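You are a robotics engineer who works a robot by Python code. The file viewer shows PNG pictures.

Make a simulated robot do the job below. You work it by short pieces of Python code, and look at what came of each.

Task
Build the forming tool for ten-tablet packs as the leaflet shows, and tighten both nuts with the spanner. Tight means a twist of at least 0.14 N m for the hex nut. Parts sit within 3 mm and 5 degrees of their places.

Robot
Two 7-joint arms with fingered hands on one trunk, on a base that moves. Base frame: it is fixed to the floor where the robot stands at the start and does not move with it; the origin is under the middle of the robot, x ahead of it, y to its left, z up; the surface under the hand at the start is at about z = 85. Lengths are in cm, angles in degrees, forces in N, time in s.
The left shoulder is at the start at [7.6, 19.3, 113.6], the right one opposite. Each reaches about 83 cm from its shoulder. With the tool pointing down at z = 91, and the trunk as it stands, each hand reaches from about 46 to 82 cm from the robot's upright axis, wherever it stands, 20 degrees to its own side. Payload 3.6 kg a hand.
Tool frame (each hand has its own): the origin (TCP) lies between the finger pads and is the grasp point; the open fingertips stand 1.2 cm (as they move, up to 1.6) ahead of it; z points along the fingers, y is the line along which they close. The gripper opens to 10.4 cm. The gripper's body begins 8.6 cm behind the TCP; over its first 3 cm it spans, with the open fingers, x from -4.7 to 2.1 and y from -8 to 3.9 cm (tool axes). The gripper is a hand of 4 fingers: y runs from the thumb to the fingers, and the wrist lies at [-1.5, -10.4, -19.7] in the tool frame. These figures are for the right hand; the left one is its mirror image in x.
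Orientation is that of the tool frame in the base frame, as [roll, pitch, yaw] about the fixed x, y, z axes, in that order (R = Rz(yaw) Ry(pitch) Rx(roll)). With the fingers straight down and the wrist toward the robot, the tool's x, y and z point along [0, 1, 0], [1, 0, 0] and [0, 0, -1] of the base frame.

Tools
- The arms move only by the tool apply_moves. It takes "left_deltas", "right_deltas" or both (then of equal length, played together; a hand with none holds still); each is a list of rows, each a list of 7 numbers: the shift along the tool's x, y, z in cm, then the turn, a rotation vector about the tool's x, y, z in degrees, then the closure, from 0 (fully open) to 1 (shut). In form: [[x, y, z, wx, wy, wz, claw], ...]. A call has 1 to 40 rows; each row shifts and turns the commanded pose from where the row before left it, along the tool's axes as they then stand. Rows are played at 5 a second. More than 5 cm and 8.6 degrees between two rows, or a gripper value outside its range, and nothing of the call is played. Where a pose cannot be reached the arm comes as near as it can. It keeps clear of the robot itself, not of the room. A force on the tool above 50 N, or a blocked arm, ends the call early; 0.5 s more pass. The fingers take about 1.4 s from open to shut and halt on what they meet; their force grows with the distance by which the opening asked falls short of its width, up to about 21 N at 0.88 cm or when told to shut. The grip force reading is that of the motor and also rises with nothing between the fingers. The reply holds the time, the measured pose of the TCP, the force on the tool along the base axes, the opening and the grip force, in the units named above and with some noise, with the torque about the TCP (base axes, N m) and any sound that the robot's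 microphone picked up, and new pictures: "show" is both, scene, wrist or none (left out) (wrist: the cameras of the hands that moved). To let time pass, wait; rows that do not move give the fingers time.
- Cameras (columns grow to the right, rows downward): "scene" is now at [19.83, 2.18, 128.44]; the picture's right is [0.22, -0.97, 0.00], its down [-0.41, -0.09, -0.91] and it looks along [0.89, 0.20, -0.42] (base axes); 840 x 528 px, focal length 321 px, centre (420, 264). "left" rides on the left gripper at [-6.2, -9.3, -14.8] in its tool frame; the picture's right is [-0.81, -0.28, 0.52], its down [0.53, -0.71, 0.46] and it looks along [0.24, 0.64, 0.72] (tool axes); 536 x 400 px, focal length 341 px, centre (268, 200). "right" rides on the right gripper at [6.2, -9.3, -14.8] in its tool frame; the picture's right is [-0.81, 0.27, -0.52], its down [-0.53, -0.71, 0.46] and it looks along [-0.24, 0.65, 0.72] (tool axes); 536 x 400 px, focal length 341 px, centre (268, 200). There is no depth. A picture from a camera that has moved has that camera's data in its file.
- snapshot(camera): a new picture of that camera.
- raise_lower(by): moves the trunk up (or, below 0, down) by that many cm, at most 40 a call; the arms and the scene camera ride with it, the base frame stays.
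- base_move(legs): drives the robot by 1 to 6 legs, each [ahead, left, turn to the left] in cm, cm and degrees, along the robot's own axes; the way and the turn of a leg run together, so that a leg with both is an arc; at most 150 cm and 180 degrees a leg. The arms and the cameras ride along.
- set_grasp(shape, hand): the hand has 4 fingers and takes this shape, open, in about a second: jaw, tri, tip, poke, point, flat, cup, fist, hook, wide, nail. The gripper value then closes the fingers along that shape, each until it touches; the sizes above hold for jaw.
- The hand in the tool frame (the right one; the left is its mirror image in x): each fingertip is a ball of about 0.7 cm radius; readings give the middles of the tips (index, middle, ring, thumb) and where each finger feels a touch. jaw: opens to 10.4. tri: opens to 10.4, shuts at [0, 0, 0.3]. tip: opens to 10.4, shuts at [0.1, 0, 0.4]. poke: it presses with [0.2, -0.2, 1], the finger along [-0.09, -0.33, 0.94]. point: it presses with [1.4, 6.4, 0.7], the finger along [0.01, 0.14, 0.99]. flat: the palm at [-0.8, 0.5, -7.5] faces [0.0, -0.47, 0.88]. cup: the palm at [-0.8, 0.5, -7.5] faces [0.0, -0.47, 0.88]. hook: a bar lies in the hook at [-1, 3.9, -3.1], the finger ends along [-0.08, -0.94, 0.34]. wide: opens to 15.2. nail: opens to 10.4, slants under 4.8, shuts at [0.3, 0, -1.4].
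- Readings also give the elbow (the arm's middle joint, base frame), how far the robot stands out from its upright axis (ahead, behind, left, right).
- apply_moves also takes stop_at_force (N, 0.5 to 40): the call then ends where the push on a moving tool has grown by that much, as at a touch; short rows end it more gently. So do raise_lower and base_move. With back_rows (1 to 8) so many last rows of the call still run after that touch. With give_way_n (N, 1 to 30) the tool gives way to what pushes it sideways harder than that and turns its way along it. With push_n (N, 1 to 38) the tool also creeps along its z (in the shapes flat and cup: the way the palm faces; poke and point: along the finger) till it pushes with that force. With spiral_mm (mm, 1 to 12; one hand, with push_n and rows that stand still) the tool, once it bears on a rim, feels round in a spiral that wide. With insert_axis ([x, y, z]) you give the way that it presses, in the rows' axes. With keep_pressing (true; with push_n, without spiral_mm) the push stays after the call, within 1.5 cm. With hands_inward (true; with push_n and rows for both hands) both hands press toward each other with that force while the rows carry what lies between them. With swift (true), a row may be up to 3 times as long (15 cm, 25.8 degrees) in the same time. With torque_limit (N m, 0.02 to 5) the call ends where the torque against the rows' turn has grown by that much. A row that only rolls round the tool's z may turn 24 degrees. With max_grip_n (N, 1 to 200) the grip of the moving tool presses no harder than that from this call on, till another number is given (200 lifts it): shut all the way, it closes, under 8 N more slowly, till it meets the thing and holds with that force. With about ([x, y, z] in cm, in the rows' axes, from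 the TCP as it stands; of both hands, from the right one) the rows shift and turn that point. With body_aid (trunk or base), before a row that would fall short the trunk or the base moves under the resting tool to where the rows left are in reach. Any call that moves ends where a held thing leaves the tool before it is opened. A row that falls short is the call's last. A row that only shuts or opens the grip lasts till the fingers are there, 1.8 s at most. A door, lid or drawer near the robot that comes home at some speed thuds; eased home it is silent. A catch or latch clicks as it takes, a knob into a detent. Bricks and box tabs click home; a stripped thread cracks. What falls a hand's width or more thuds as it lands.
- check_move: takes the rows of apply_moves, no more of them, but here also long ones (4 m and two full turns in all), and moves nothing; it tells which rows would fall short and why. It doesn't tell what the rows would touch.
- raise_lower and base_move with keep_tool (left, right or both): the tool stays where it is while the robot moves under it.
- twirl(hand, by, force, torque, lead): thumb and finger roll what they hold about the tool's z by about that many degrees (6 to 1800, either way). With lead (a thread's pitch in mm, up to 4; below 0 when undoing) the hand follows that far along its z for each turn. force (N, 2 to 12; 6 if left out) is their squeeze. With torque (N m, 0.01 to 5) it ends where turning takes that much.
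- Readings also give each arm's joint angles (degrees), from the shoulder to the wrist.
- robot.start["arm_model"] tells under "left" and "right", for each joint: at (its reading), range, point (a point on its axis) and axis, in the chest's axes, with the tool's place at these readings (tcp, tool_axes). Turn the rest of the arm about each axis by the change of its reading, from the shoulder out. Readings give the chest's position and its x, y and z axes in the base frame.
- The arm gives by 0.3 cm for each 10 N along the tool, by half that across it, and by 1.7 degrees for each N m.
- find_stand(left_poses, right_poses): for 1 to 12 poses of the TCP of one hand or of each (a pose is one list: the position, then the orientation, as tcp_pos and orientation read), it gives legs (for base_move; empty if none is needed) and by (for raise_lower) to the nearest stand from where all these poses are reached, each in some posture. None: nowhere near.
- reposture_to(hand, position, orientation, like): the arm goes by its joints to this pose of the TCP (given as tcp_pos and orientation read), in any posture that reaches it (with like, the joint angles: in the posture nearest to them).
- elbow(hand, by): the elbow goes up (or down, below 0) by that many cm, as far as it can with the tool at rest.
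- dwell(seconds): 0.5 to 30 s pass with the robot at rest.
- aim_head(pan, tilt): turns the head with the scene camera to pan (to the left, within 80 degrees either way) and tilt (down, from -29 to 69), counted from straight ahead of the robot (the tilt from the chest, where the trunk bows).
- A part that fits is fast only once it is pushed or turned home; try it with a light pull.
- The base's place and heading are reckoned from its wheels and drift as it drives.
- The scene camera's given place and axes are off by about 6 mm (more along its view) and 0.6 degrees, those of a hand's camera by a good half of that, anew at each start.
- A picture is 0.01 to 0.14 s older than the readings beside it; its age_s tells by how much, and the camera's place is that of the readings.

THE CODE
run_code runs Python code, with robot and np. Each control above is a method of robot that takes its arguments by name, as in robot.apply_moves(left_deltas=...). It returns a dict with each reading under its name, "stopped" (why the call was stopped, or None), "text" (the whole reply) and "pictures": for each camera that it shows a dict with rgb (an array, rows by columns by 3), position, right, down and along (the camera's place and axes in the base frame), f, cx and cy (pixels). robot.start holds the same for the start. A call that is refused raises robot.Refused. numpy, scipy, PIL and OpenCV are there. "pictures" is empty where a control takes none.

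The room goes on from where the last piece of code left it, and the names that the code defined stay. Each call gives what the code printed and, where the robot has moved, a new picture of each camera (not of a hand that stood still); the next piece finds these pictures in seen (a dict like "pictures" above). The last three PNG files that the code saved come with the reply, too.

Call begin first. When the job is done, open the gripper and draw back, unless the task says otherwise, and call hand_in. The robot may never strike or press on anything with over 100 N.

Request:
begin()

```text
The code runs in /workdir/runs/start0.
time: 0.0
left_tcp_pos: [30.33, 41.85, 114.6]
left_orientation: [-180.0, 0.0, 90.0]
left_force: [0.3, 1.2, 0.4]
left_ft_torque: [-0.02, 0.0, -0.01]
left_opening: 10.39
left_grip_force: 0.1
left_shape: jaw
left_fingertips: [[-0.61, 5.79, 0.32], [1.18, 5.91, 0.46], [2.74, 5.96, -0.03], [-0.04, -5.92, 0.19]]
left_joint angles: [4.7, 77.3, 86.0, 122.2, 97.4, -112.1, 21.1]
left_elbow: [5.93, 50.35, 110.17]
right_tcp_pos: [35.2, 4.47, 111.64]
right_orientation: [179.9, 0.0, 90.1]
right_force: [-0.6, -0.1, -0.4]
right_ft_torque: [0.04, 0.0, 0.02]
right_opening: 10.36
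right_grip_force: 0.0
right_shape: jaw
right_fingertips: [[0.54, 5.84, 0.23], [-1.11, 5.91, 0.35], [-2.81, 5.91, -0.06], [0.06, -5.88, 0.16]]
right_joint angles: [140.1, 11.3, -67.3, 124.3, -94.1, 115.2, -71.3]
right_elbow: [36.95, -22.49, 125.42]
trunk travel left (down, up): [-36.9, 16.7]
robot x, y, heading: [0.03, -0.21, -0.0]
stands out: [44.1, 26.8, 56.4, 30.0]
chest position: [5.98, 0.05, 114.48]
chest axes: [[0.8619, 0.0, -0.5072], [0.0, 1.0, 0.0], [0.5072, 0.0, 0.8619]]
head pan, tilt: [12.9, 24.6]
at 0 s; pictures: scene, right, left
```

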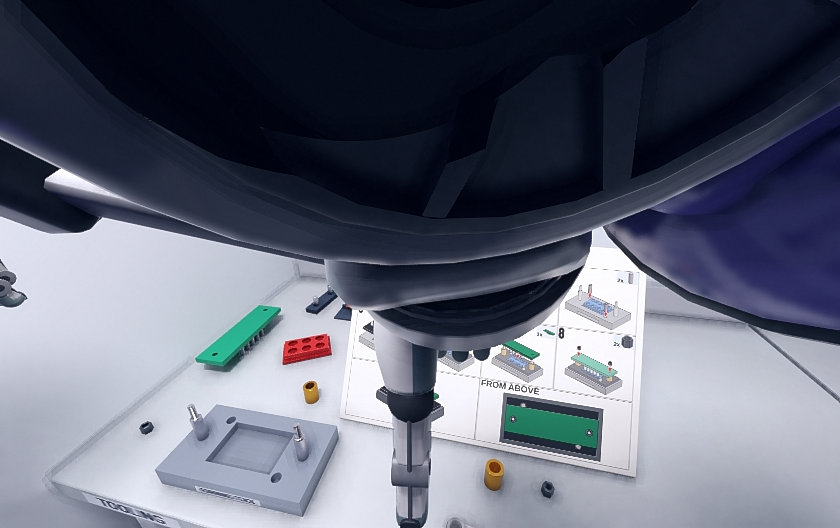

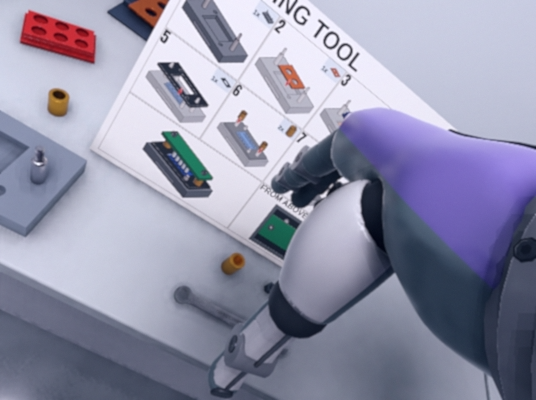

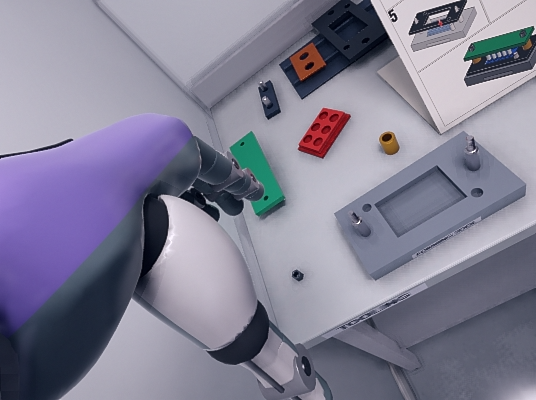

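```python
import pprint, time
s=robot.start
print(s.keys())
pprint.pprint(s['arm_model'])
for k,p in s['pictures'].items():
    print(k,{a:(b if a!='rgb' else b.shape) for a,b in p.items()})
print([m for m in dir(robot) if not m.startswith('_')])
```

```text
dict_keys(['stopped', 'text', 'time', 'left_tcp_pos', 'left_orientation', 'left_force', 'left_ft_torque', 'left_opening', 'left_grip_force', 'left_shape', 'left_fingertips', 'left_joint angles', 'left_elbow', 'right_tcp_pos', 'right_orientation', 'right_force', 'right_ft_torque', 'right_opening', 'right_grip_force', 'right_shape', 'right_fingertips', 'right_joint angles', 'right_elbow', 'trunk travel left (down, up)', 'robot x, y, heading', 'stands out', 'chest position', 'chest axes', 'head pan, tilt', 'pictures', 'arm_model'])
{'left': {'at': [4.66, 77.29, 85.99, 122.22, 97.39, -112.14, 21.15],
          'axis': [[0.0, -1.0, 0.0],
                   [0.9967, 0.0, 0.0813],
                   [-0.0179, -0.9755, 0.2192],
                   [0.9998, -0.0154, 0.013],
                   [0.0174, 0.3345, -0.9422],
                   [-0.1387, -0.9324, -0.3336],
                   [-0.9237, 0.0004, 0.3831]],
          'point': [[2.0, 12.46, 0.0],
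                    [2.0, 19.26, 0.0],
                    [2.17, 28.39, -2.05],
                    [2.53, 50.34, -3.99],
                    [2.4, 50.0, 5.66],
                    [2.06, 43.45, 24.12],
                    [7.14, 43.45, 22.01]],
          'range': [[-66.0, 170.0],
                    [-23.0, 147.0],
                    [-147.0, 147.0],
                    [2.0, 144.0],
                    [-164.0, 164.0],
                    [-115.0, 115.0],
                    [-172.0, 172.0]],
          'slides': [False, False, False, False, False, False, False],
          'tcp': [21.06, 41.94, 12.41],
          'tool_axes': [[0.0006, 1.0, 0.0004],
                        [0.8618, -0.0007, 0.5072],
                        [0.5072, 0.0001, -0.8618]]},
 'right': {'at': [140.15, 11.29, -67.29, 124.31, -94.07, 115.16, -71.29],
           'axis': [[0.0, -1.0, 0.0],
                    [0.7677, 0.0, -0.6408],
                    [0.6284, -0.1957, 0.7529],
                    [-0.7566, -0.3786, 0.5331],
                    [-0.5035, 0.8575, -0.1056],
                    [-0.3624, -0.3205, -0.8752],
                    [0.924, -0.0003, -0.3825]],
           'point': [[2.0, -12.46, 0.0],
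                     [2.0, -19.26, 0.0],
                     [7.88, -21.09, 7.05],
                     [21.08, -22.73, 24.62],
                     [17.65, -13.81, 26.09],
                     [7.79, 2.98, 24.02],
                     [12.88, 2.98, 21.92]],
           'range': [[-66.0, 170.0],
                     [-23.0, 147.0],
                     [-147.0, 147.0],
                     [2.0, 144.0],
                     [-164.0, 164.0],
                     [-115.0, 115.0],
                     [-172.0, 172.0]],
           'slides': [False, False, False, False, False, False, False],
           'tcp': [26.81, 4.48, 12.33],
           'tool_axes': [[0.0004, 1.0, 0.0001],
                         [0.8615, -0.0004, 0.5077],
                         [0.5077, -0.0001, -0.8615]]}}
scene {'position': array([ 19.83,   2.18, 128.44]), 'right': array([ 0.2233, -0.9747,  0.    ]), 'down': array([-0.4053, -0.0929, -0.9095]), 'along': array([ 0.8865,  0.2031, -0.4158]), 'f': 320.6, 'cx': 420.0, 'cy': 264.0, 'age_s': 0.044, 'rgb': (528, 840, 3)}
right {'position': array([ 25.96,  10.61, 126.36]), 'right': array([ 0.2745, -0.8098,  0.5184]), 'down': array([-0.7137, -0.5329, -0.4546]), 'along': array([ 0.6445, -0.2452, -0.7242]), 'f': 340.8, 'cx': 268.0, 'cy': 200.0, 'age_s': 0.029, 'rgb': (400, 536, 3)}
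left {'position': array([ 21.02,  35.59, 129.44]), 'right': array([-0.2746, -0.8111, -0.5166]), 'down': array([-0.7135,  0.532 , -0.456 ]), 'along': array([ 0.6447,  0.2433, -0.7247]), 'f': 340.8, 'cx': 268.0, 'cy': 200.0, 'age_s': 0.025, 'rgb': (400, 536, 3)}
['Refused', 'start']
at 0 s; pictures: none, as the robot has not moved
```

```python
import numpy as np, cv2
from PIL import Image
from scipy.spatial.transform import Rotation as Rot
np.set_printoptions(precision=2,suppress=True,linewidth=160)
S=dict(robot.start)
GRIP={'left':0.0,'right':0.0}
def upd(r):
    for k,v in r.items(): S[k]=v
    return r
def Rm(o): return Rot.from_euler('xyz',o,degrees=True).as_matrix()
def ori(R): return Rot.from_matrix(R).as_euler('xyz',degrees=True)
def pose(h): return np.array(S[h+'_tcp_pos'],float),Rm(S[h+'_orientation'])
def Rz(a): return Rot.from_euler('z',a,degrees=True).as_matrix()
def Rx(a): return Rot.from_euler('x',a,degrees=True).as_matrix()
def Ry(a): return Rot.from_euler('y',a,degrees=True).as_matrix()
RD=Rm([180,0,90])
def rows_to(p0,R0,p1,R1,g,step=4.0,astep=7.5,n=None):
    p0=np.array(p0,float);p1=np.array(p1,float)
    rv=Rot.from_matrix(R0.T@R1).as_rotvec(degrees=True)
    if n is None: n=int(max(1,np.ceil(np.linalg.norm(p1-p0)/step),np.ceil(np.linalg.norm(rv)/astep)))
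    rows=[];R=R0.copy()
    dR=Rot.from_rotvec(rv/n,degrees=True).as_matrix()
    for i in range(n):
        d=R.T@((p1-p0)/n)
        rows.append([*map(float,d),*map(float,rv/n),float(g)])
        R=R@dR
    return rows
def brief(r,h):
    print(h,'pos',r[h+'_tcp_pos'],'ori',r[h+'_orientation'],'F',r[h+'_force'],'T',r[h+'_ft_torque'],'open',r[h+'_opening'],'gf',r[h+'_grip_force'],'stopped',r['stopped'])
def goto(h,p=None,R=None,g=None,step=4.0,astep=7.5,check=False,quiet=False,extra=0,**kw):
    p0,R0=pose(h)
    if p is None:p=p0
    if R is None:R=R0
    if g is None:g=GRIP[h]
    rows=rows_to(p0,R0,p,R,g,step,astep)+[[0,0,0,0,0,0,float(g)]]*extra
    if check:
        r=robot.check_move(**{h+'_deltas':rows}); print(r['text']); return r
    GRIP[h]=g
    for i in range(0,len(rows),40):
        r=upd(robot.apply_moves(**{h+'_deltas':rows[i:i+40]},**kw))
        if r['stopped']: break
    if not quiet: brief(r,h)
    return r
def save(img,name,scale=1,box=None):
    if isinstance(img,dict): img=img['rgb']
    if box is not None: img=img[box[1]:box[3],box[0]:box[2]]
    if scale!=1: img=cv2.resize(img,None,fx=scale,fy=scale,interpolation=cv2.INTER_CUBIC)
    Image.fromarray(np.ascontiguousarray(img)).save(name)
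def ray(P,u,v):
    d=np.array(P['along'])+np.array(P['right'])*(u-P['cx'])/P['f']+np.array(P['down'])*(v-P['cy'])/P['f']
    return np.array(P['position'],float),d/np.linalg.norm(d)
def onz(P,u,v,z):
    o,d=ray(P,u,v); return o+d*(z-o[2])/d[2]
def proj(P,X):
    d=np.array(X,float)-np.array(P['position']); z=d@np.array(P['along'])
    return np.stack([P['cx']+P['f']*(d@np.array(P['right']))/z,P['cy']+P['f']*(d@np.array(P['down']))/z],-1)
def tri(obs):
    A=np.zeros((3,3));b=np.zeros(3)
    for P,u,v in obs:
        o,d=ray(P,u,v);M=np.eye(3)-np.outer(d,d);A+=M;b+=M@o
    X=np.linalg.solve(A,b)
    return X,[proj(P,X)-[u,v] for P,u,v in obs]
P0=robot.start['pictures']
goto('right',[35,-30,112],RD,check=True)
```

```text
right hand would fall short: row 1, 2, 3, 4, 5, 6, 7, 8, 9 (row 1: the arm would meet the robot's body; short by 1.7 cm and 0.0 degrees; another posture of the arm reaches the last pose; with body_aid the robot looks for a place from which the rows are in reach)
right fingertips at the last pose, as now bent (base frame): [[40.8, -29.4, 111.7], [40.9, -31.1, 111.6], [40.9, -32.8, 112.0], [29.1, -30.0, 111.8]]
at 0 s; pictures: scene
```

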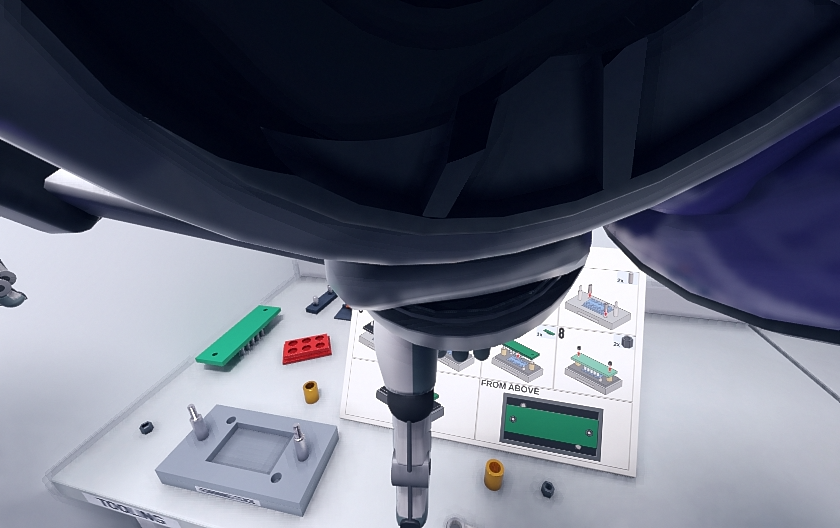

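```python
P=P0['scene']
for n,(u,v) in dict(lf_l=(342,418),lf_r=(636,476),base1=(157,478),base2=(303,517),base3=(338,437),corner=(45,483),back=(300,277),sleeve=(310,400),sleeve2=(493,486),nut=(146,430),nut2=(547,494),green=(215,368),red=(306,355)).items():
    print(n,onz(P,u,v,85))
print(tri([(P0['scene'],311,385),(P0['left'],387,135),(P0['right'],59,94)]))
print(tri([(P0['scene'],342,418),(P0['left'],440,133),(P0['right'],92,149)]))
print(tri([(P0['scene'],297,428),(P0['left'],470,136),(P0['right'],40,151)]))
for p in [[42,-10,112],[42,-30,112],[40,4,112],[45,-30,114]]:
    goto('right',p,RD,check=True)
```

```text
lf_l [52.31 22.33 85.  ]
lf_r [ 52.67 -19.81  85.  ]
base1 [38.21 42.13 85.  ]
base2 [38.42 20.79 85.  ]
base3 [49.09 21.46 85.  ]
corner [34.43 55.78 85.  ]
back [95.3  56.32 85.  ]
sleeve [54.4  29.17 85.  ]
sleeve2 [47.11 -1.28 85.  ]
nut [43.63 50.58 85.  ]
nut2 [47.65 -7.97 85.  ]
green [57.24 50.84 85.  ]
red [64.44 35.91 85.  ]
(array([55.17, 28.47, 88.31]), [array([ 2.42, -2.44]), array([1.02, 1.07]), array([-3.37, -0.05])])
(array([52.86, 22.17, 85.03]), [array([ 2.49, -2.81]), array([0.89, 0.76]), array([-3.45,  0.61])])
(array([43.87, 22.91, 93.8 ]), [array([ 3.85, -4.75]), array([1.88, 2.16]), array([-4.7 ,  0.82])])
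every row is in reach
right fingertips at the last pose, as now bent (base frame): [[47.8, -9.4, 111.7], [47.9, -11.1, 111.6], [47.9, -12.8, 112.0], [36.1, -10.0, 111.8]]
every row is in reach
right fingertips at the last pose, as now bent (base frame): [[47.8, -29.4, 111.7], [47.9, -31.1, 111.6], [47.9, -32.8, 112.0], [36.1, -30.0, 111.8]]
every row is in reach
right fingertips at the last pose, as now bent (base frame): [[45.8, 4.6, 111.7], [45.9, 2.9, 111.6], [45.9, 1.2, 112.0], [34.1, 4.0, 111.8]]
every row is in reach
right fingertips at the last pose, as now bent (base frame): [[50.8, -29.4, 113.7], [50.9, -31.1, 113.6], [50.9, -32.8, 114.0], [39.1, -30.0, 113.8]]
at 0 s; pictures: scene
```

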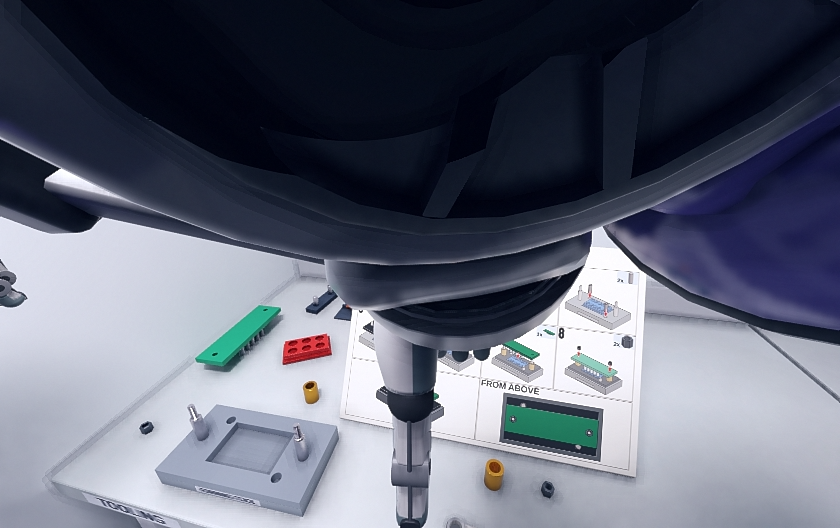

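```python
goto('right',[42,-36,112],RD)
r=upd(robot.aim_head(pan=3,tilt=35))
A1=r['pictures']['scene']
save(A1,'a.png',3,(240,100,680,400))
print(r['text'])
```

```text
right pos [41.95, -36.04, 111.96] ori [179.9, 0.0, 90.1] F [-0.4, -0.2, -0.1] T [0.01, 0.01, 0.03] open 10.37 gf 0.1 stopped None
time: 4.0
left_tcp_pos: [30.33, 41.85, 114.6]
left_orientation: [-180.0, 0.0, 90.0]
left_force: [-0.1, -0.1, 0.7]
left_ft_torque: [0.0, 0.01, -0.03]
left_opening: 10.39
left_grip_force: 0.1
left_shape: jaw
left_fingertips: [[-0.61, 5.79, 0.32], [1.18, 5.91, 0.46], [2.74, 5.96, -0.03], [-0.04, -5.92, 0.19]]
left_joint angles: [4.6, 77.3, 86.0, 122.2, 97.4, -112.1, 21.1]
left_elbow: [5.93, 50.35, 110.17]
right_tcp_pos: [41.96, -36.02, 111.97]
right_orientation: [179.9, 0.0, 90.1]
right_force: [0.5, 0.3, 0.1]
right_ft_torque: [-0.03, 0.03, 0.03]
right_opening: 10.37
right_grip_force: 0.0
right_shape: jaw
right_fingertips: [[0.54, 5.84, 0.23], [-1.11, 5.91, 0.35], [-2.81, 5.91, -0.06], [0.06, -5.88, 0.16]]
right_joint angles: [136.3, 87.9, -68.1, 120.2, -90.3, 91.0, -147.8]
right_elbow: [11.11, -50.39, 116.0]
trunk travel left (down, up): [-36.9, 16.7]
robot x, y, heading: [0.03, -0.21, -0.0]
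stands out: [49.5, 26.8, 56.4, 56.8]
chest position: [5.98, 0.05, 114.49]
chest axes: [[0.8619, 0.0, -0.5071], [0.0, 1.0, 0.0], [0.5071, 0.0, 0.8619]]
head pan, tilt: [3.1, 35.0]
at 4 s; pictures: scene, right, a.png
```

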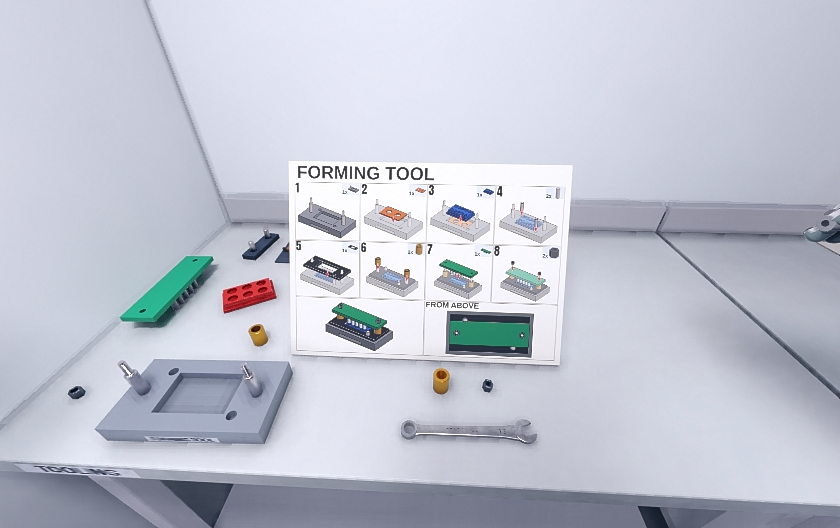

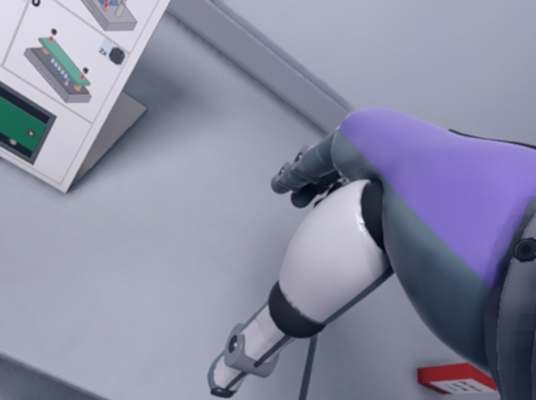

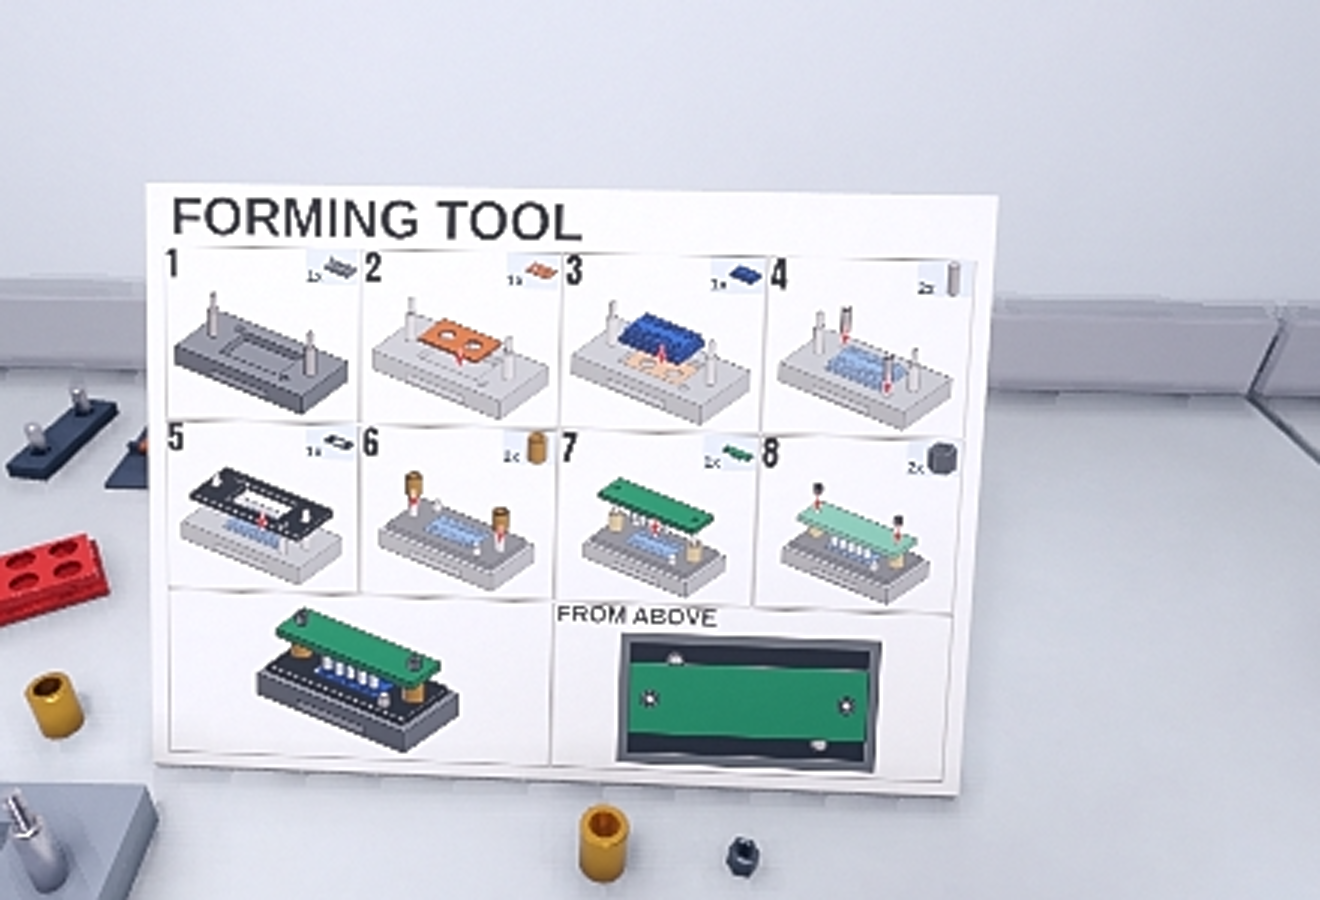

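```python
ims=[]
for pan,tilt in [(70,25),(30,35),(-50,30)]:
    r=upd(robot.aim_head(pan=pan,tilt=tilt)); ims.append(r['pictures']['scene'])
save(ims[0],'a.png');save(ims[1],'b.png',2)
A2=ims[1]
```

```text
at 9 s; pictures: scene, a.png, b.png
```

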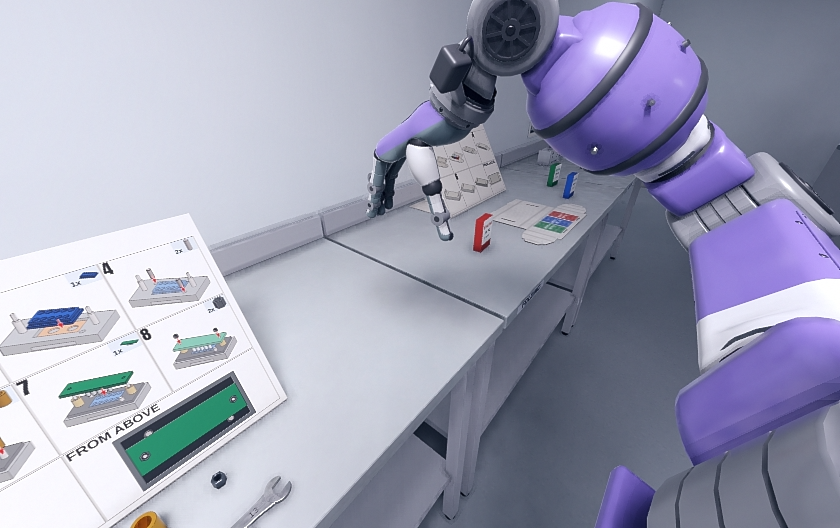

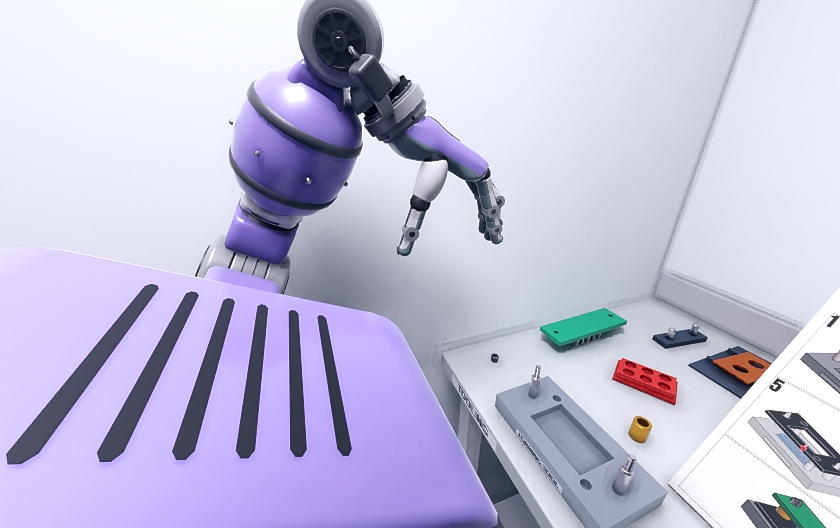

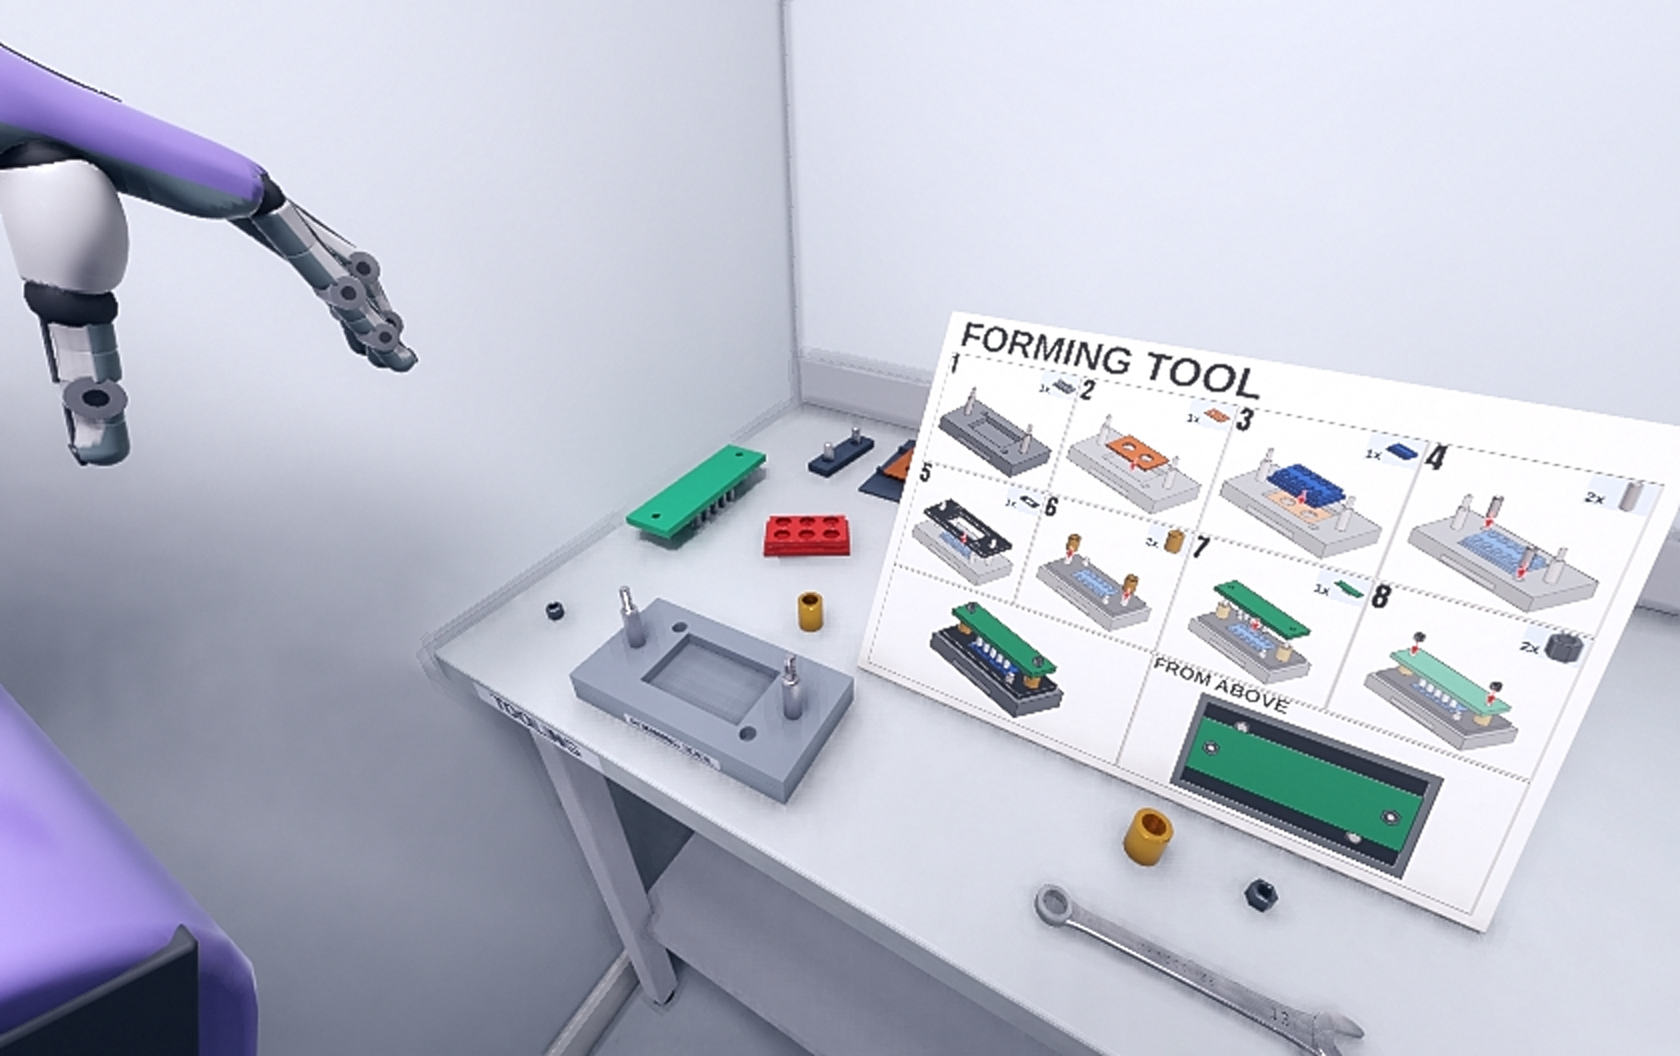

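```python
def ony(P,u,v,y):
    o,d=ray(P,u,v); return o+d*(y-o[1])/d[1]
def onx(P,u,v,x):
    o,d=ray(P,u,v); return o+d*(x-o[0])/d[0]
print(onz(A1,292,354,85),onz(A1,559,365,85))
print(ony(A1,289,161,22.3),ony(A1,572,165,-19.8))
print('wall corner',onz(A2,400,201,85),'table corner',onz(A2,217,325,85),'wall floor',onz(A2,272,527,0),onz(A2,315,487,0))
r=upd(robot.raise_lower(by=16)); print(r['text'])
r=upd(robot.aim_head(pan=20,tilt=38)); A3=r['pictures']['scene']
save(A3,'a.png',3,(200,130,640,430))
```

```text
[52.54 22.98 85.  ] [ 52.67 -19.5   85.  ]
[ 65.91  22.3  111.99] [ 68.81 -19.8  111.19]
wall corner [96.36 57.03 85.  ] table corner [35.27 56.18 85.  ] wall floor [25.36 62.92  0.  ] [40.3  59.24  0.  ]
time: 11.9
left_tcp_pos: [30.44, 42.01, 130.47]
left_orientation: [-179.7, -0.1, 90.0]
left_force: [0.3, 0.1, -0.3]
left_ft_torque: [0.04, -0.01, -0.04]
left_opening: 10.39
left_grip_force: 0.1
left_shape: jaw
left_fingertips: [[-0.61, 5.79, 0.32], [1.18, 5.91, 0.46], [2.74, 5.96, -0.03], [-0.04, -5.92, 0.19]]
left_joint angles: [16.4, 80.0, 44.4, 116.7, 88.7, -107.1, 20.2]
left_elbow: [3.36, 50.1, 127.85]
right_tcp_pos: [42.04, -36.16, 127.67]
right_orientation: [-179.8, 0.1, 89.9]
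right_force: [0.7, -1.1, 0.0]
right_ft_torque: [-0.02, 0.01, 0.03]
right_opening: 10.37
right_grip_force: 0.0
right_shape: jaw
right_fingertips: [[0.54, 5.84, 0.23], [-1.11, 5.91, 0.35], [-2.81, 5.91, -0.06], [0.06, -5.88, 0.16]]
right_joint angles: [87.0, 75.4, -42.6, 109.5, -100.5, 93.2, -151.0]
right_elbow: [11.2, -49.08, 130.84]
trunk travel left (down, up): [-52.9, 0.7]
robot x, y, heading: [0.03, -0.21, -0.0]
stands out: [49.7, 26.0, 56.8, 56.0]
chest position: [-0.82, 0.07, 130.93]
chest axes: [[0.9878, 0.0, -0.1556], [0.0, 1.0, 0.0001], [0.1556, -0.0001, 0.9878]]
head pan, tilt: [-50.0, 30.0]
at 14 s; pictures: scene, right, left, a.png
```

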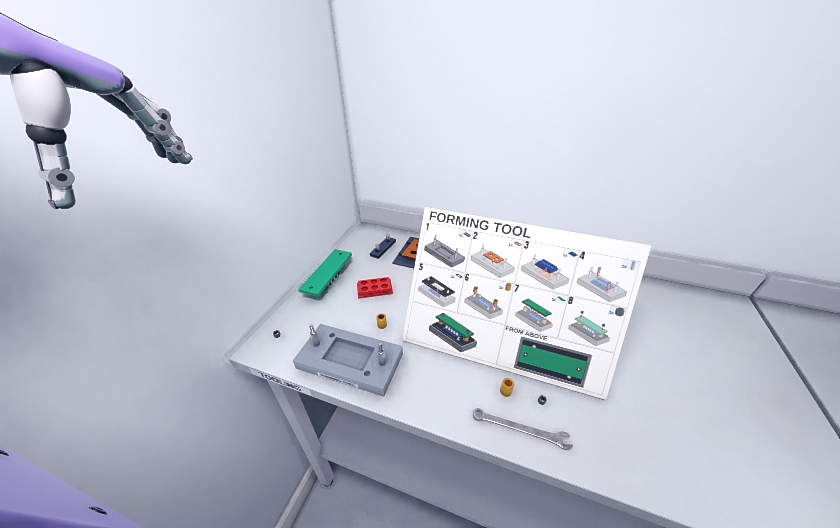

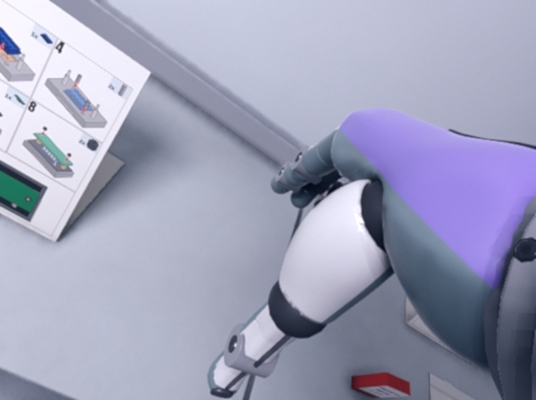

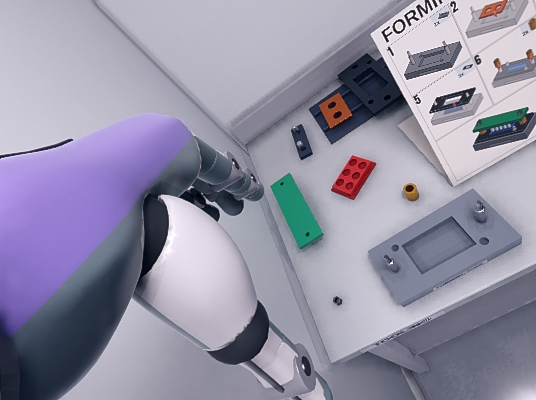

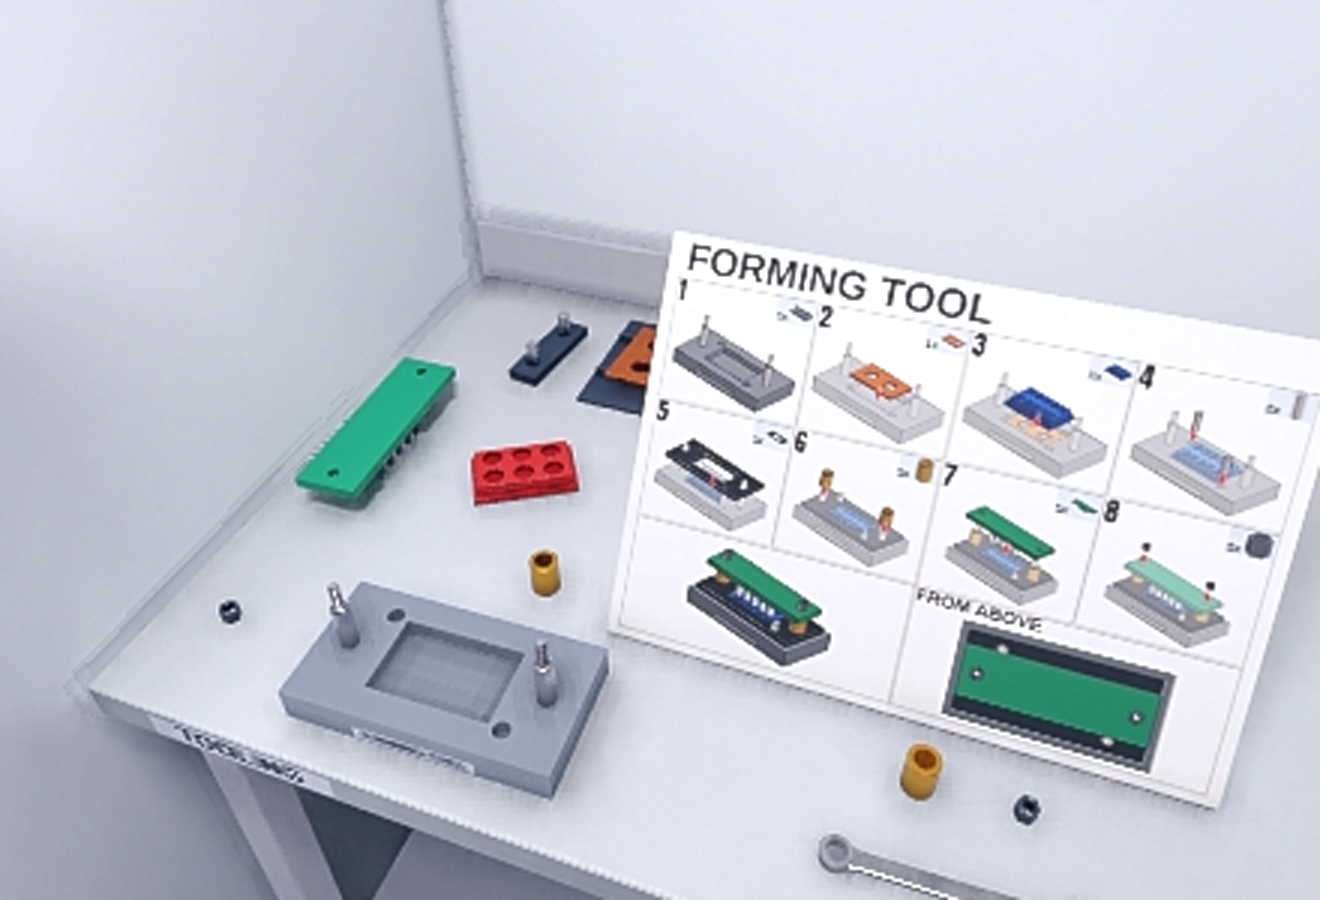

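```python
for p in [[40,36,130],[50,30,130],[60,26,130]]:
    goto('left',p,RD,check=True)
for p in [[40,36,130],[50,30,130],[60,26,130]]:
    r=goto('left',p,RD,show='wrist'); print(S['left_elbow'],S['stands out'],S['left_joint angles'])
L1=r['pictures']['left']; save(L1,'a.png',2.5)
```

```text
every row is in reach
left fingertips at the last pose, as now bent (base frame): [[45.8, 35.4, 129.7], [45.9, 37.1, 129.6], [46.0, 38.8, 130.0], [34.1, 36.0, 129.8]]
every row is in reach
left fingertips at the last pose, as now bent (base frame): [[55.9, 29.4, 129.8], [56.0, 31.1, 129.7], [56.1, 32.8, 130.1], [44.2, 30.0, 129.8]]
every row is in reach
left fingertips at the last pose, as now bent (base frame): [[65.8, 25.4, 129.8], [65.9, 27.1, 129.7], [66.0, 28.8, 130.1], [54.1, 26.0, 129.9]]
left pos [40.03, 35.88, 129.93] ori [-179.5, -0.3, 89.9] F [0.2, 0.0, 0.3] T [-0.02, -0.03, 0.0] open 10.4 gf 0.1 stopped None
[4.88, 48.74, 140.53] [49.6, 26.0, 55.9, 56.1] [2.8, 106.6, 31.1, 110.7, 97.1, -74.0, 29.5]
left pos [50.05, 29.96, 130.21] ori [179.6, 0.3, 90.3] F [-0.8, -0.3, -0.3] T [0.02, 0.0, 0.0] open 10.4 gf 0.0 stopped None
[12.48, 42.31, 148.12] [57.6, 26.0, 50.2, 56.1] [-18.2, 128.7, 37.3, 95.5, 105.1, -57.4, 32.8]
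left pos [60.1, 25.86, 130.74] ori [179.3, 0.2, 89.9] F [0.5, 0.0, 1.0] T [-0.03, 0.01, -0.04] open 10.4 gf 0.1 stopped None
[22.12, 35.8, 146.99] [67.7, 26.0, 43.4, 56.1] [-40.0, 143.7, 52.5, 67.9, 108.3, -59.0, 25.3]
at 17 s; pictures: scene, right, left, a.png
```

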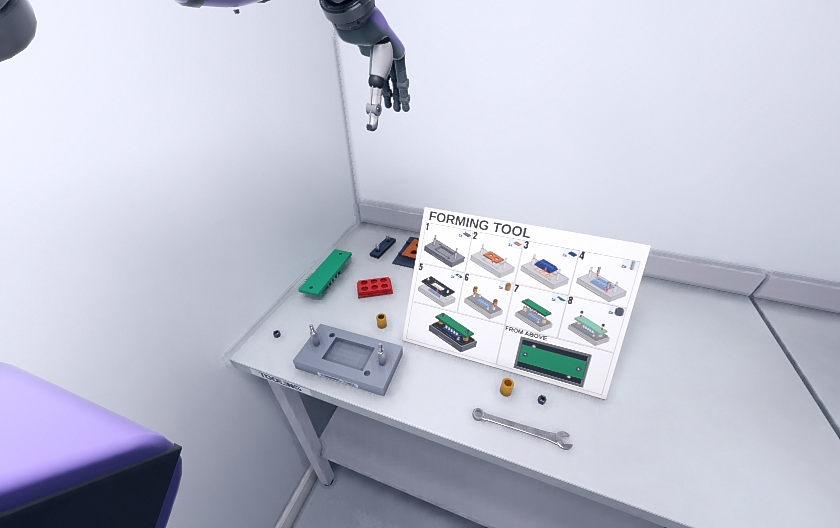

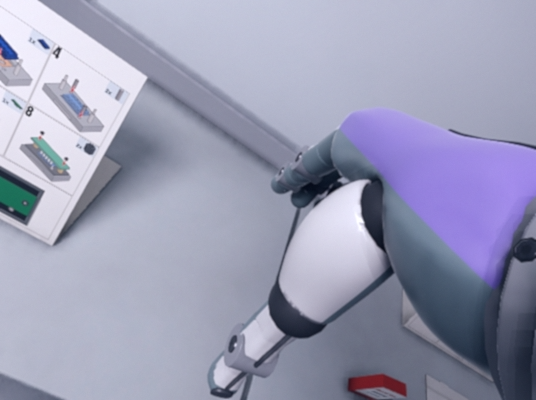

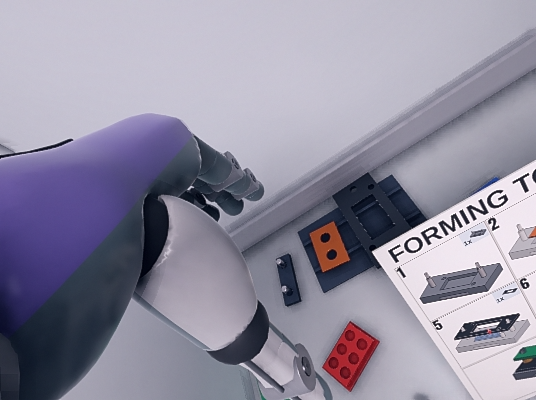

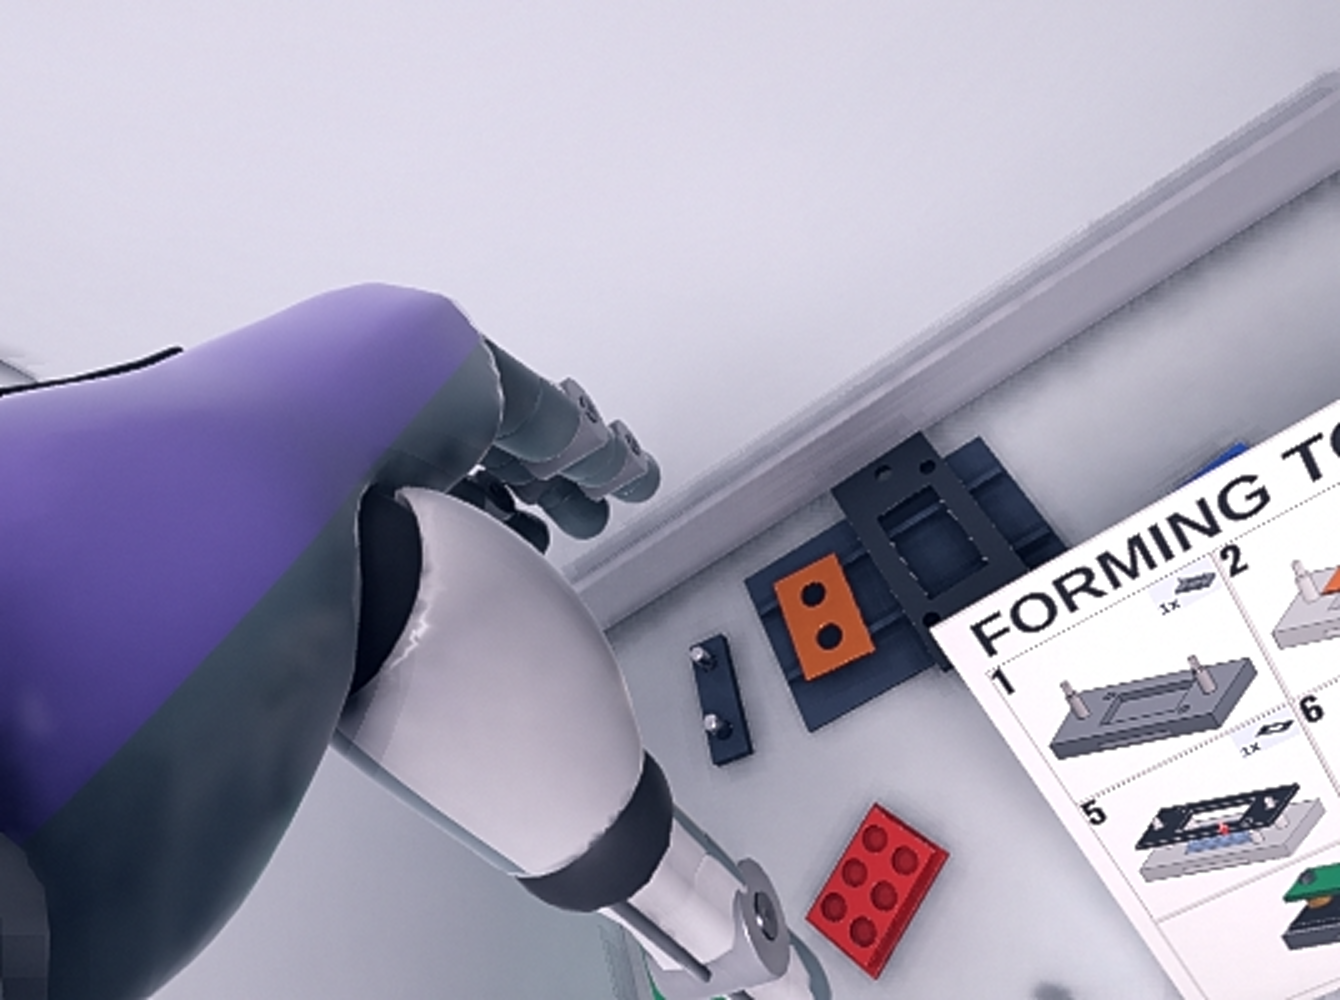

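```python
for n,(u,v,z) in dict(blue=(1240,445,86.5),shim=(822,617,87),frame=(932,540,87),pin1=(700,655,88),pin2=(715,725,88),red=(875,885,86.5),rackFL=(812,730,85),rackBL=(746,578,85),rackBR=(980,438,85),back=(900,440,85)).items():
    print(n,onz(L1,u/2.5,v/2.5,z))
print(tri([(L1,930/2.5,627/2.5),(A1,289,161),(A3,425,207)]))
r=upd(robot.raise_lower(by=-10,keep_tool='left')); print(r['text'])
for p,R in [([70,22,128],RD),([72,22,128],Ry(15)@RD),([72,22,125],Ry(15)@RD)]:
    goto('left',p,R,check=True)
```

```text
blue [80.12  0.58 86.5 ]
shim [84.69 31.03 87.  ]
frame [85.59 20.77 87.  ]
pin1 [86.83 41.36 88.  ]
pin2 [80.71 42.15 88.  ]
red [65.79 35.82 86.5 ]
rackFL [77.88 35.96 85.  ]
rackBL [93.04 35.98 85.  ]
rackBR [92.65 13.25 85.  ]
back [96.83 18.53 85.  ]
(array([ 67.18,  22.66, 111.65]), [array([-1.98,  3.14]), array([ 1.49, -0.34]), array([ 0.77, -0.15])])
time: 19.2
left_tcp_pos: [60.08, 26.0, 130.28]
left_orientation: [179.4, 0.1, 90.0]
left_force: [0.0, 1.3, -0.4]
left_ft_torque: [0.04, 0.01, 0.03]
left_opening: 10.4
left_grip_force: 0.1
left_shape: jaw
left_fingertips: [[-0.61, 5.79, 0.32], [1.18, 5.91, 0.46], [2.74, 5.96, -0.03], [-0.04, -5.92, 0.19]]
left_joint angles: [-13.4, 142.3, 59.7, 67.0, 109.0, -74.5, 23.7]
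left_elbow: [24.22, 36.22, 139.17]
right_tcp_pos: [42.01, -35.94, 118.02]
right_orientation: [-179.9, -0.2, 89.9]
right_force: [0.1, -0.1, -0.5]
right_ft_torque: [0.02, 0.01, 0.01]
right_opening: 10.37
right_grip_force: 0.0
right_shape: jaw
right_fingertips: [[0.54, 5.84, 0.23], [-1.11, 5.91, 0.35], [-2.81, 5.91, -0.06], [0.06, -5.88, 0.16]]
right_joint angles: [88.3, 80.2, -20.9, 117.7, -95.4, 98.5, -148.6]
right_elbow: [13.3, -49.96, 118.96]
trunk travel left (down, up): [-42.9, 10.7]
robot x, y, heading: [0.03, -0.21, -0.0]
stands out: [67.6, 26.0, 43.8, 56.9]
chest position: [4.58, -0.04, 120.39]
chest axes: [[0.9007, 0.0, -0.4345], [0.0, 1.0, 0.0], [0.4345, 0.0, 0.9007]]
head pan, tilt: [19.9, 38.0]
left hand would fall short: row 2, 3 (row 2: joint 2 at its end (1 is at the shoulder); short by 3.0 cm and 0.0 degrees; another posture of the arm reaches the last pose; with body_aid the robot looks for a place from which the rows are in reach)
left fingertips at the last pose, as now bent (base frame): [[75.8, 21.4, 127.4], [75.9, 23.1, 127.3], [76.0, 24.8, 127.7], [64.1, 22.0, 127.6]]
left hand would fall short: row 1, 2, 3, 4 (row 1: joint 2 at its end (1 is at the shoulder); short by 0.7 cm and 1.0 degrees; no clear posture reaches the last pose from here; it does with the base 20.0 cm ahead and 0.0 to the left; with body_aid the robot looks for a place from which the rows are in reach)
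left fingertips at the last pose, as now bent (base frame): [[77.5, 21.4, 125.9], [77.6, 23.1, 125.8], [77.8, 24.8, 126.2], [66.3, 22.0, 129.1]]
left hand would fall short: row 1, 2, 3, 4 (row 1: joint 2 at its end (1 is at the shoulder); short by 0.4 cm and 1.0 degrees; no clear posture reaches the last pose from here; it does with the base 20.0 cm ahead and 0.0 to the left; it does with the tool turned by [0.0, -30.0, 0.0] degrees about the base axes; with body_aid the robot looks for a place from which the rows are in reach)
left fingertips at the last pose, as now bent (base frame): [[77.5, 21.4, 122.9], [77.6, 23.1, 122.8], [77.8, 24.8, 123.2], [66.2, 22.0, 126.1]]
at 19 s; pictures: scene, right, left
```

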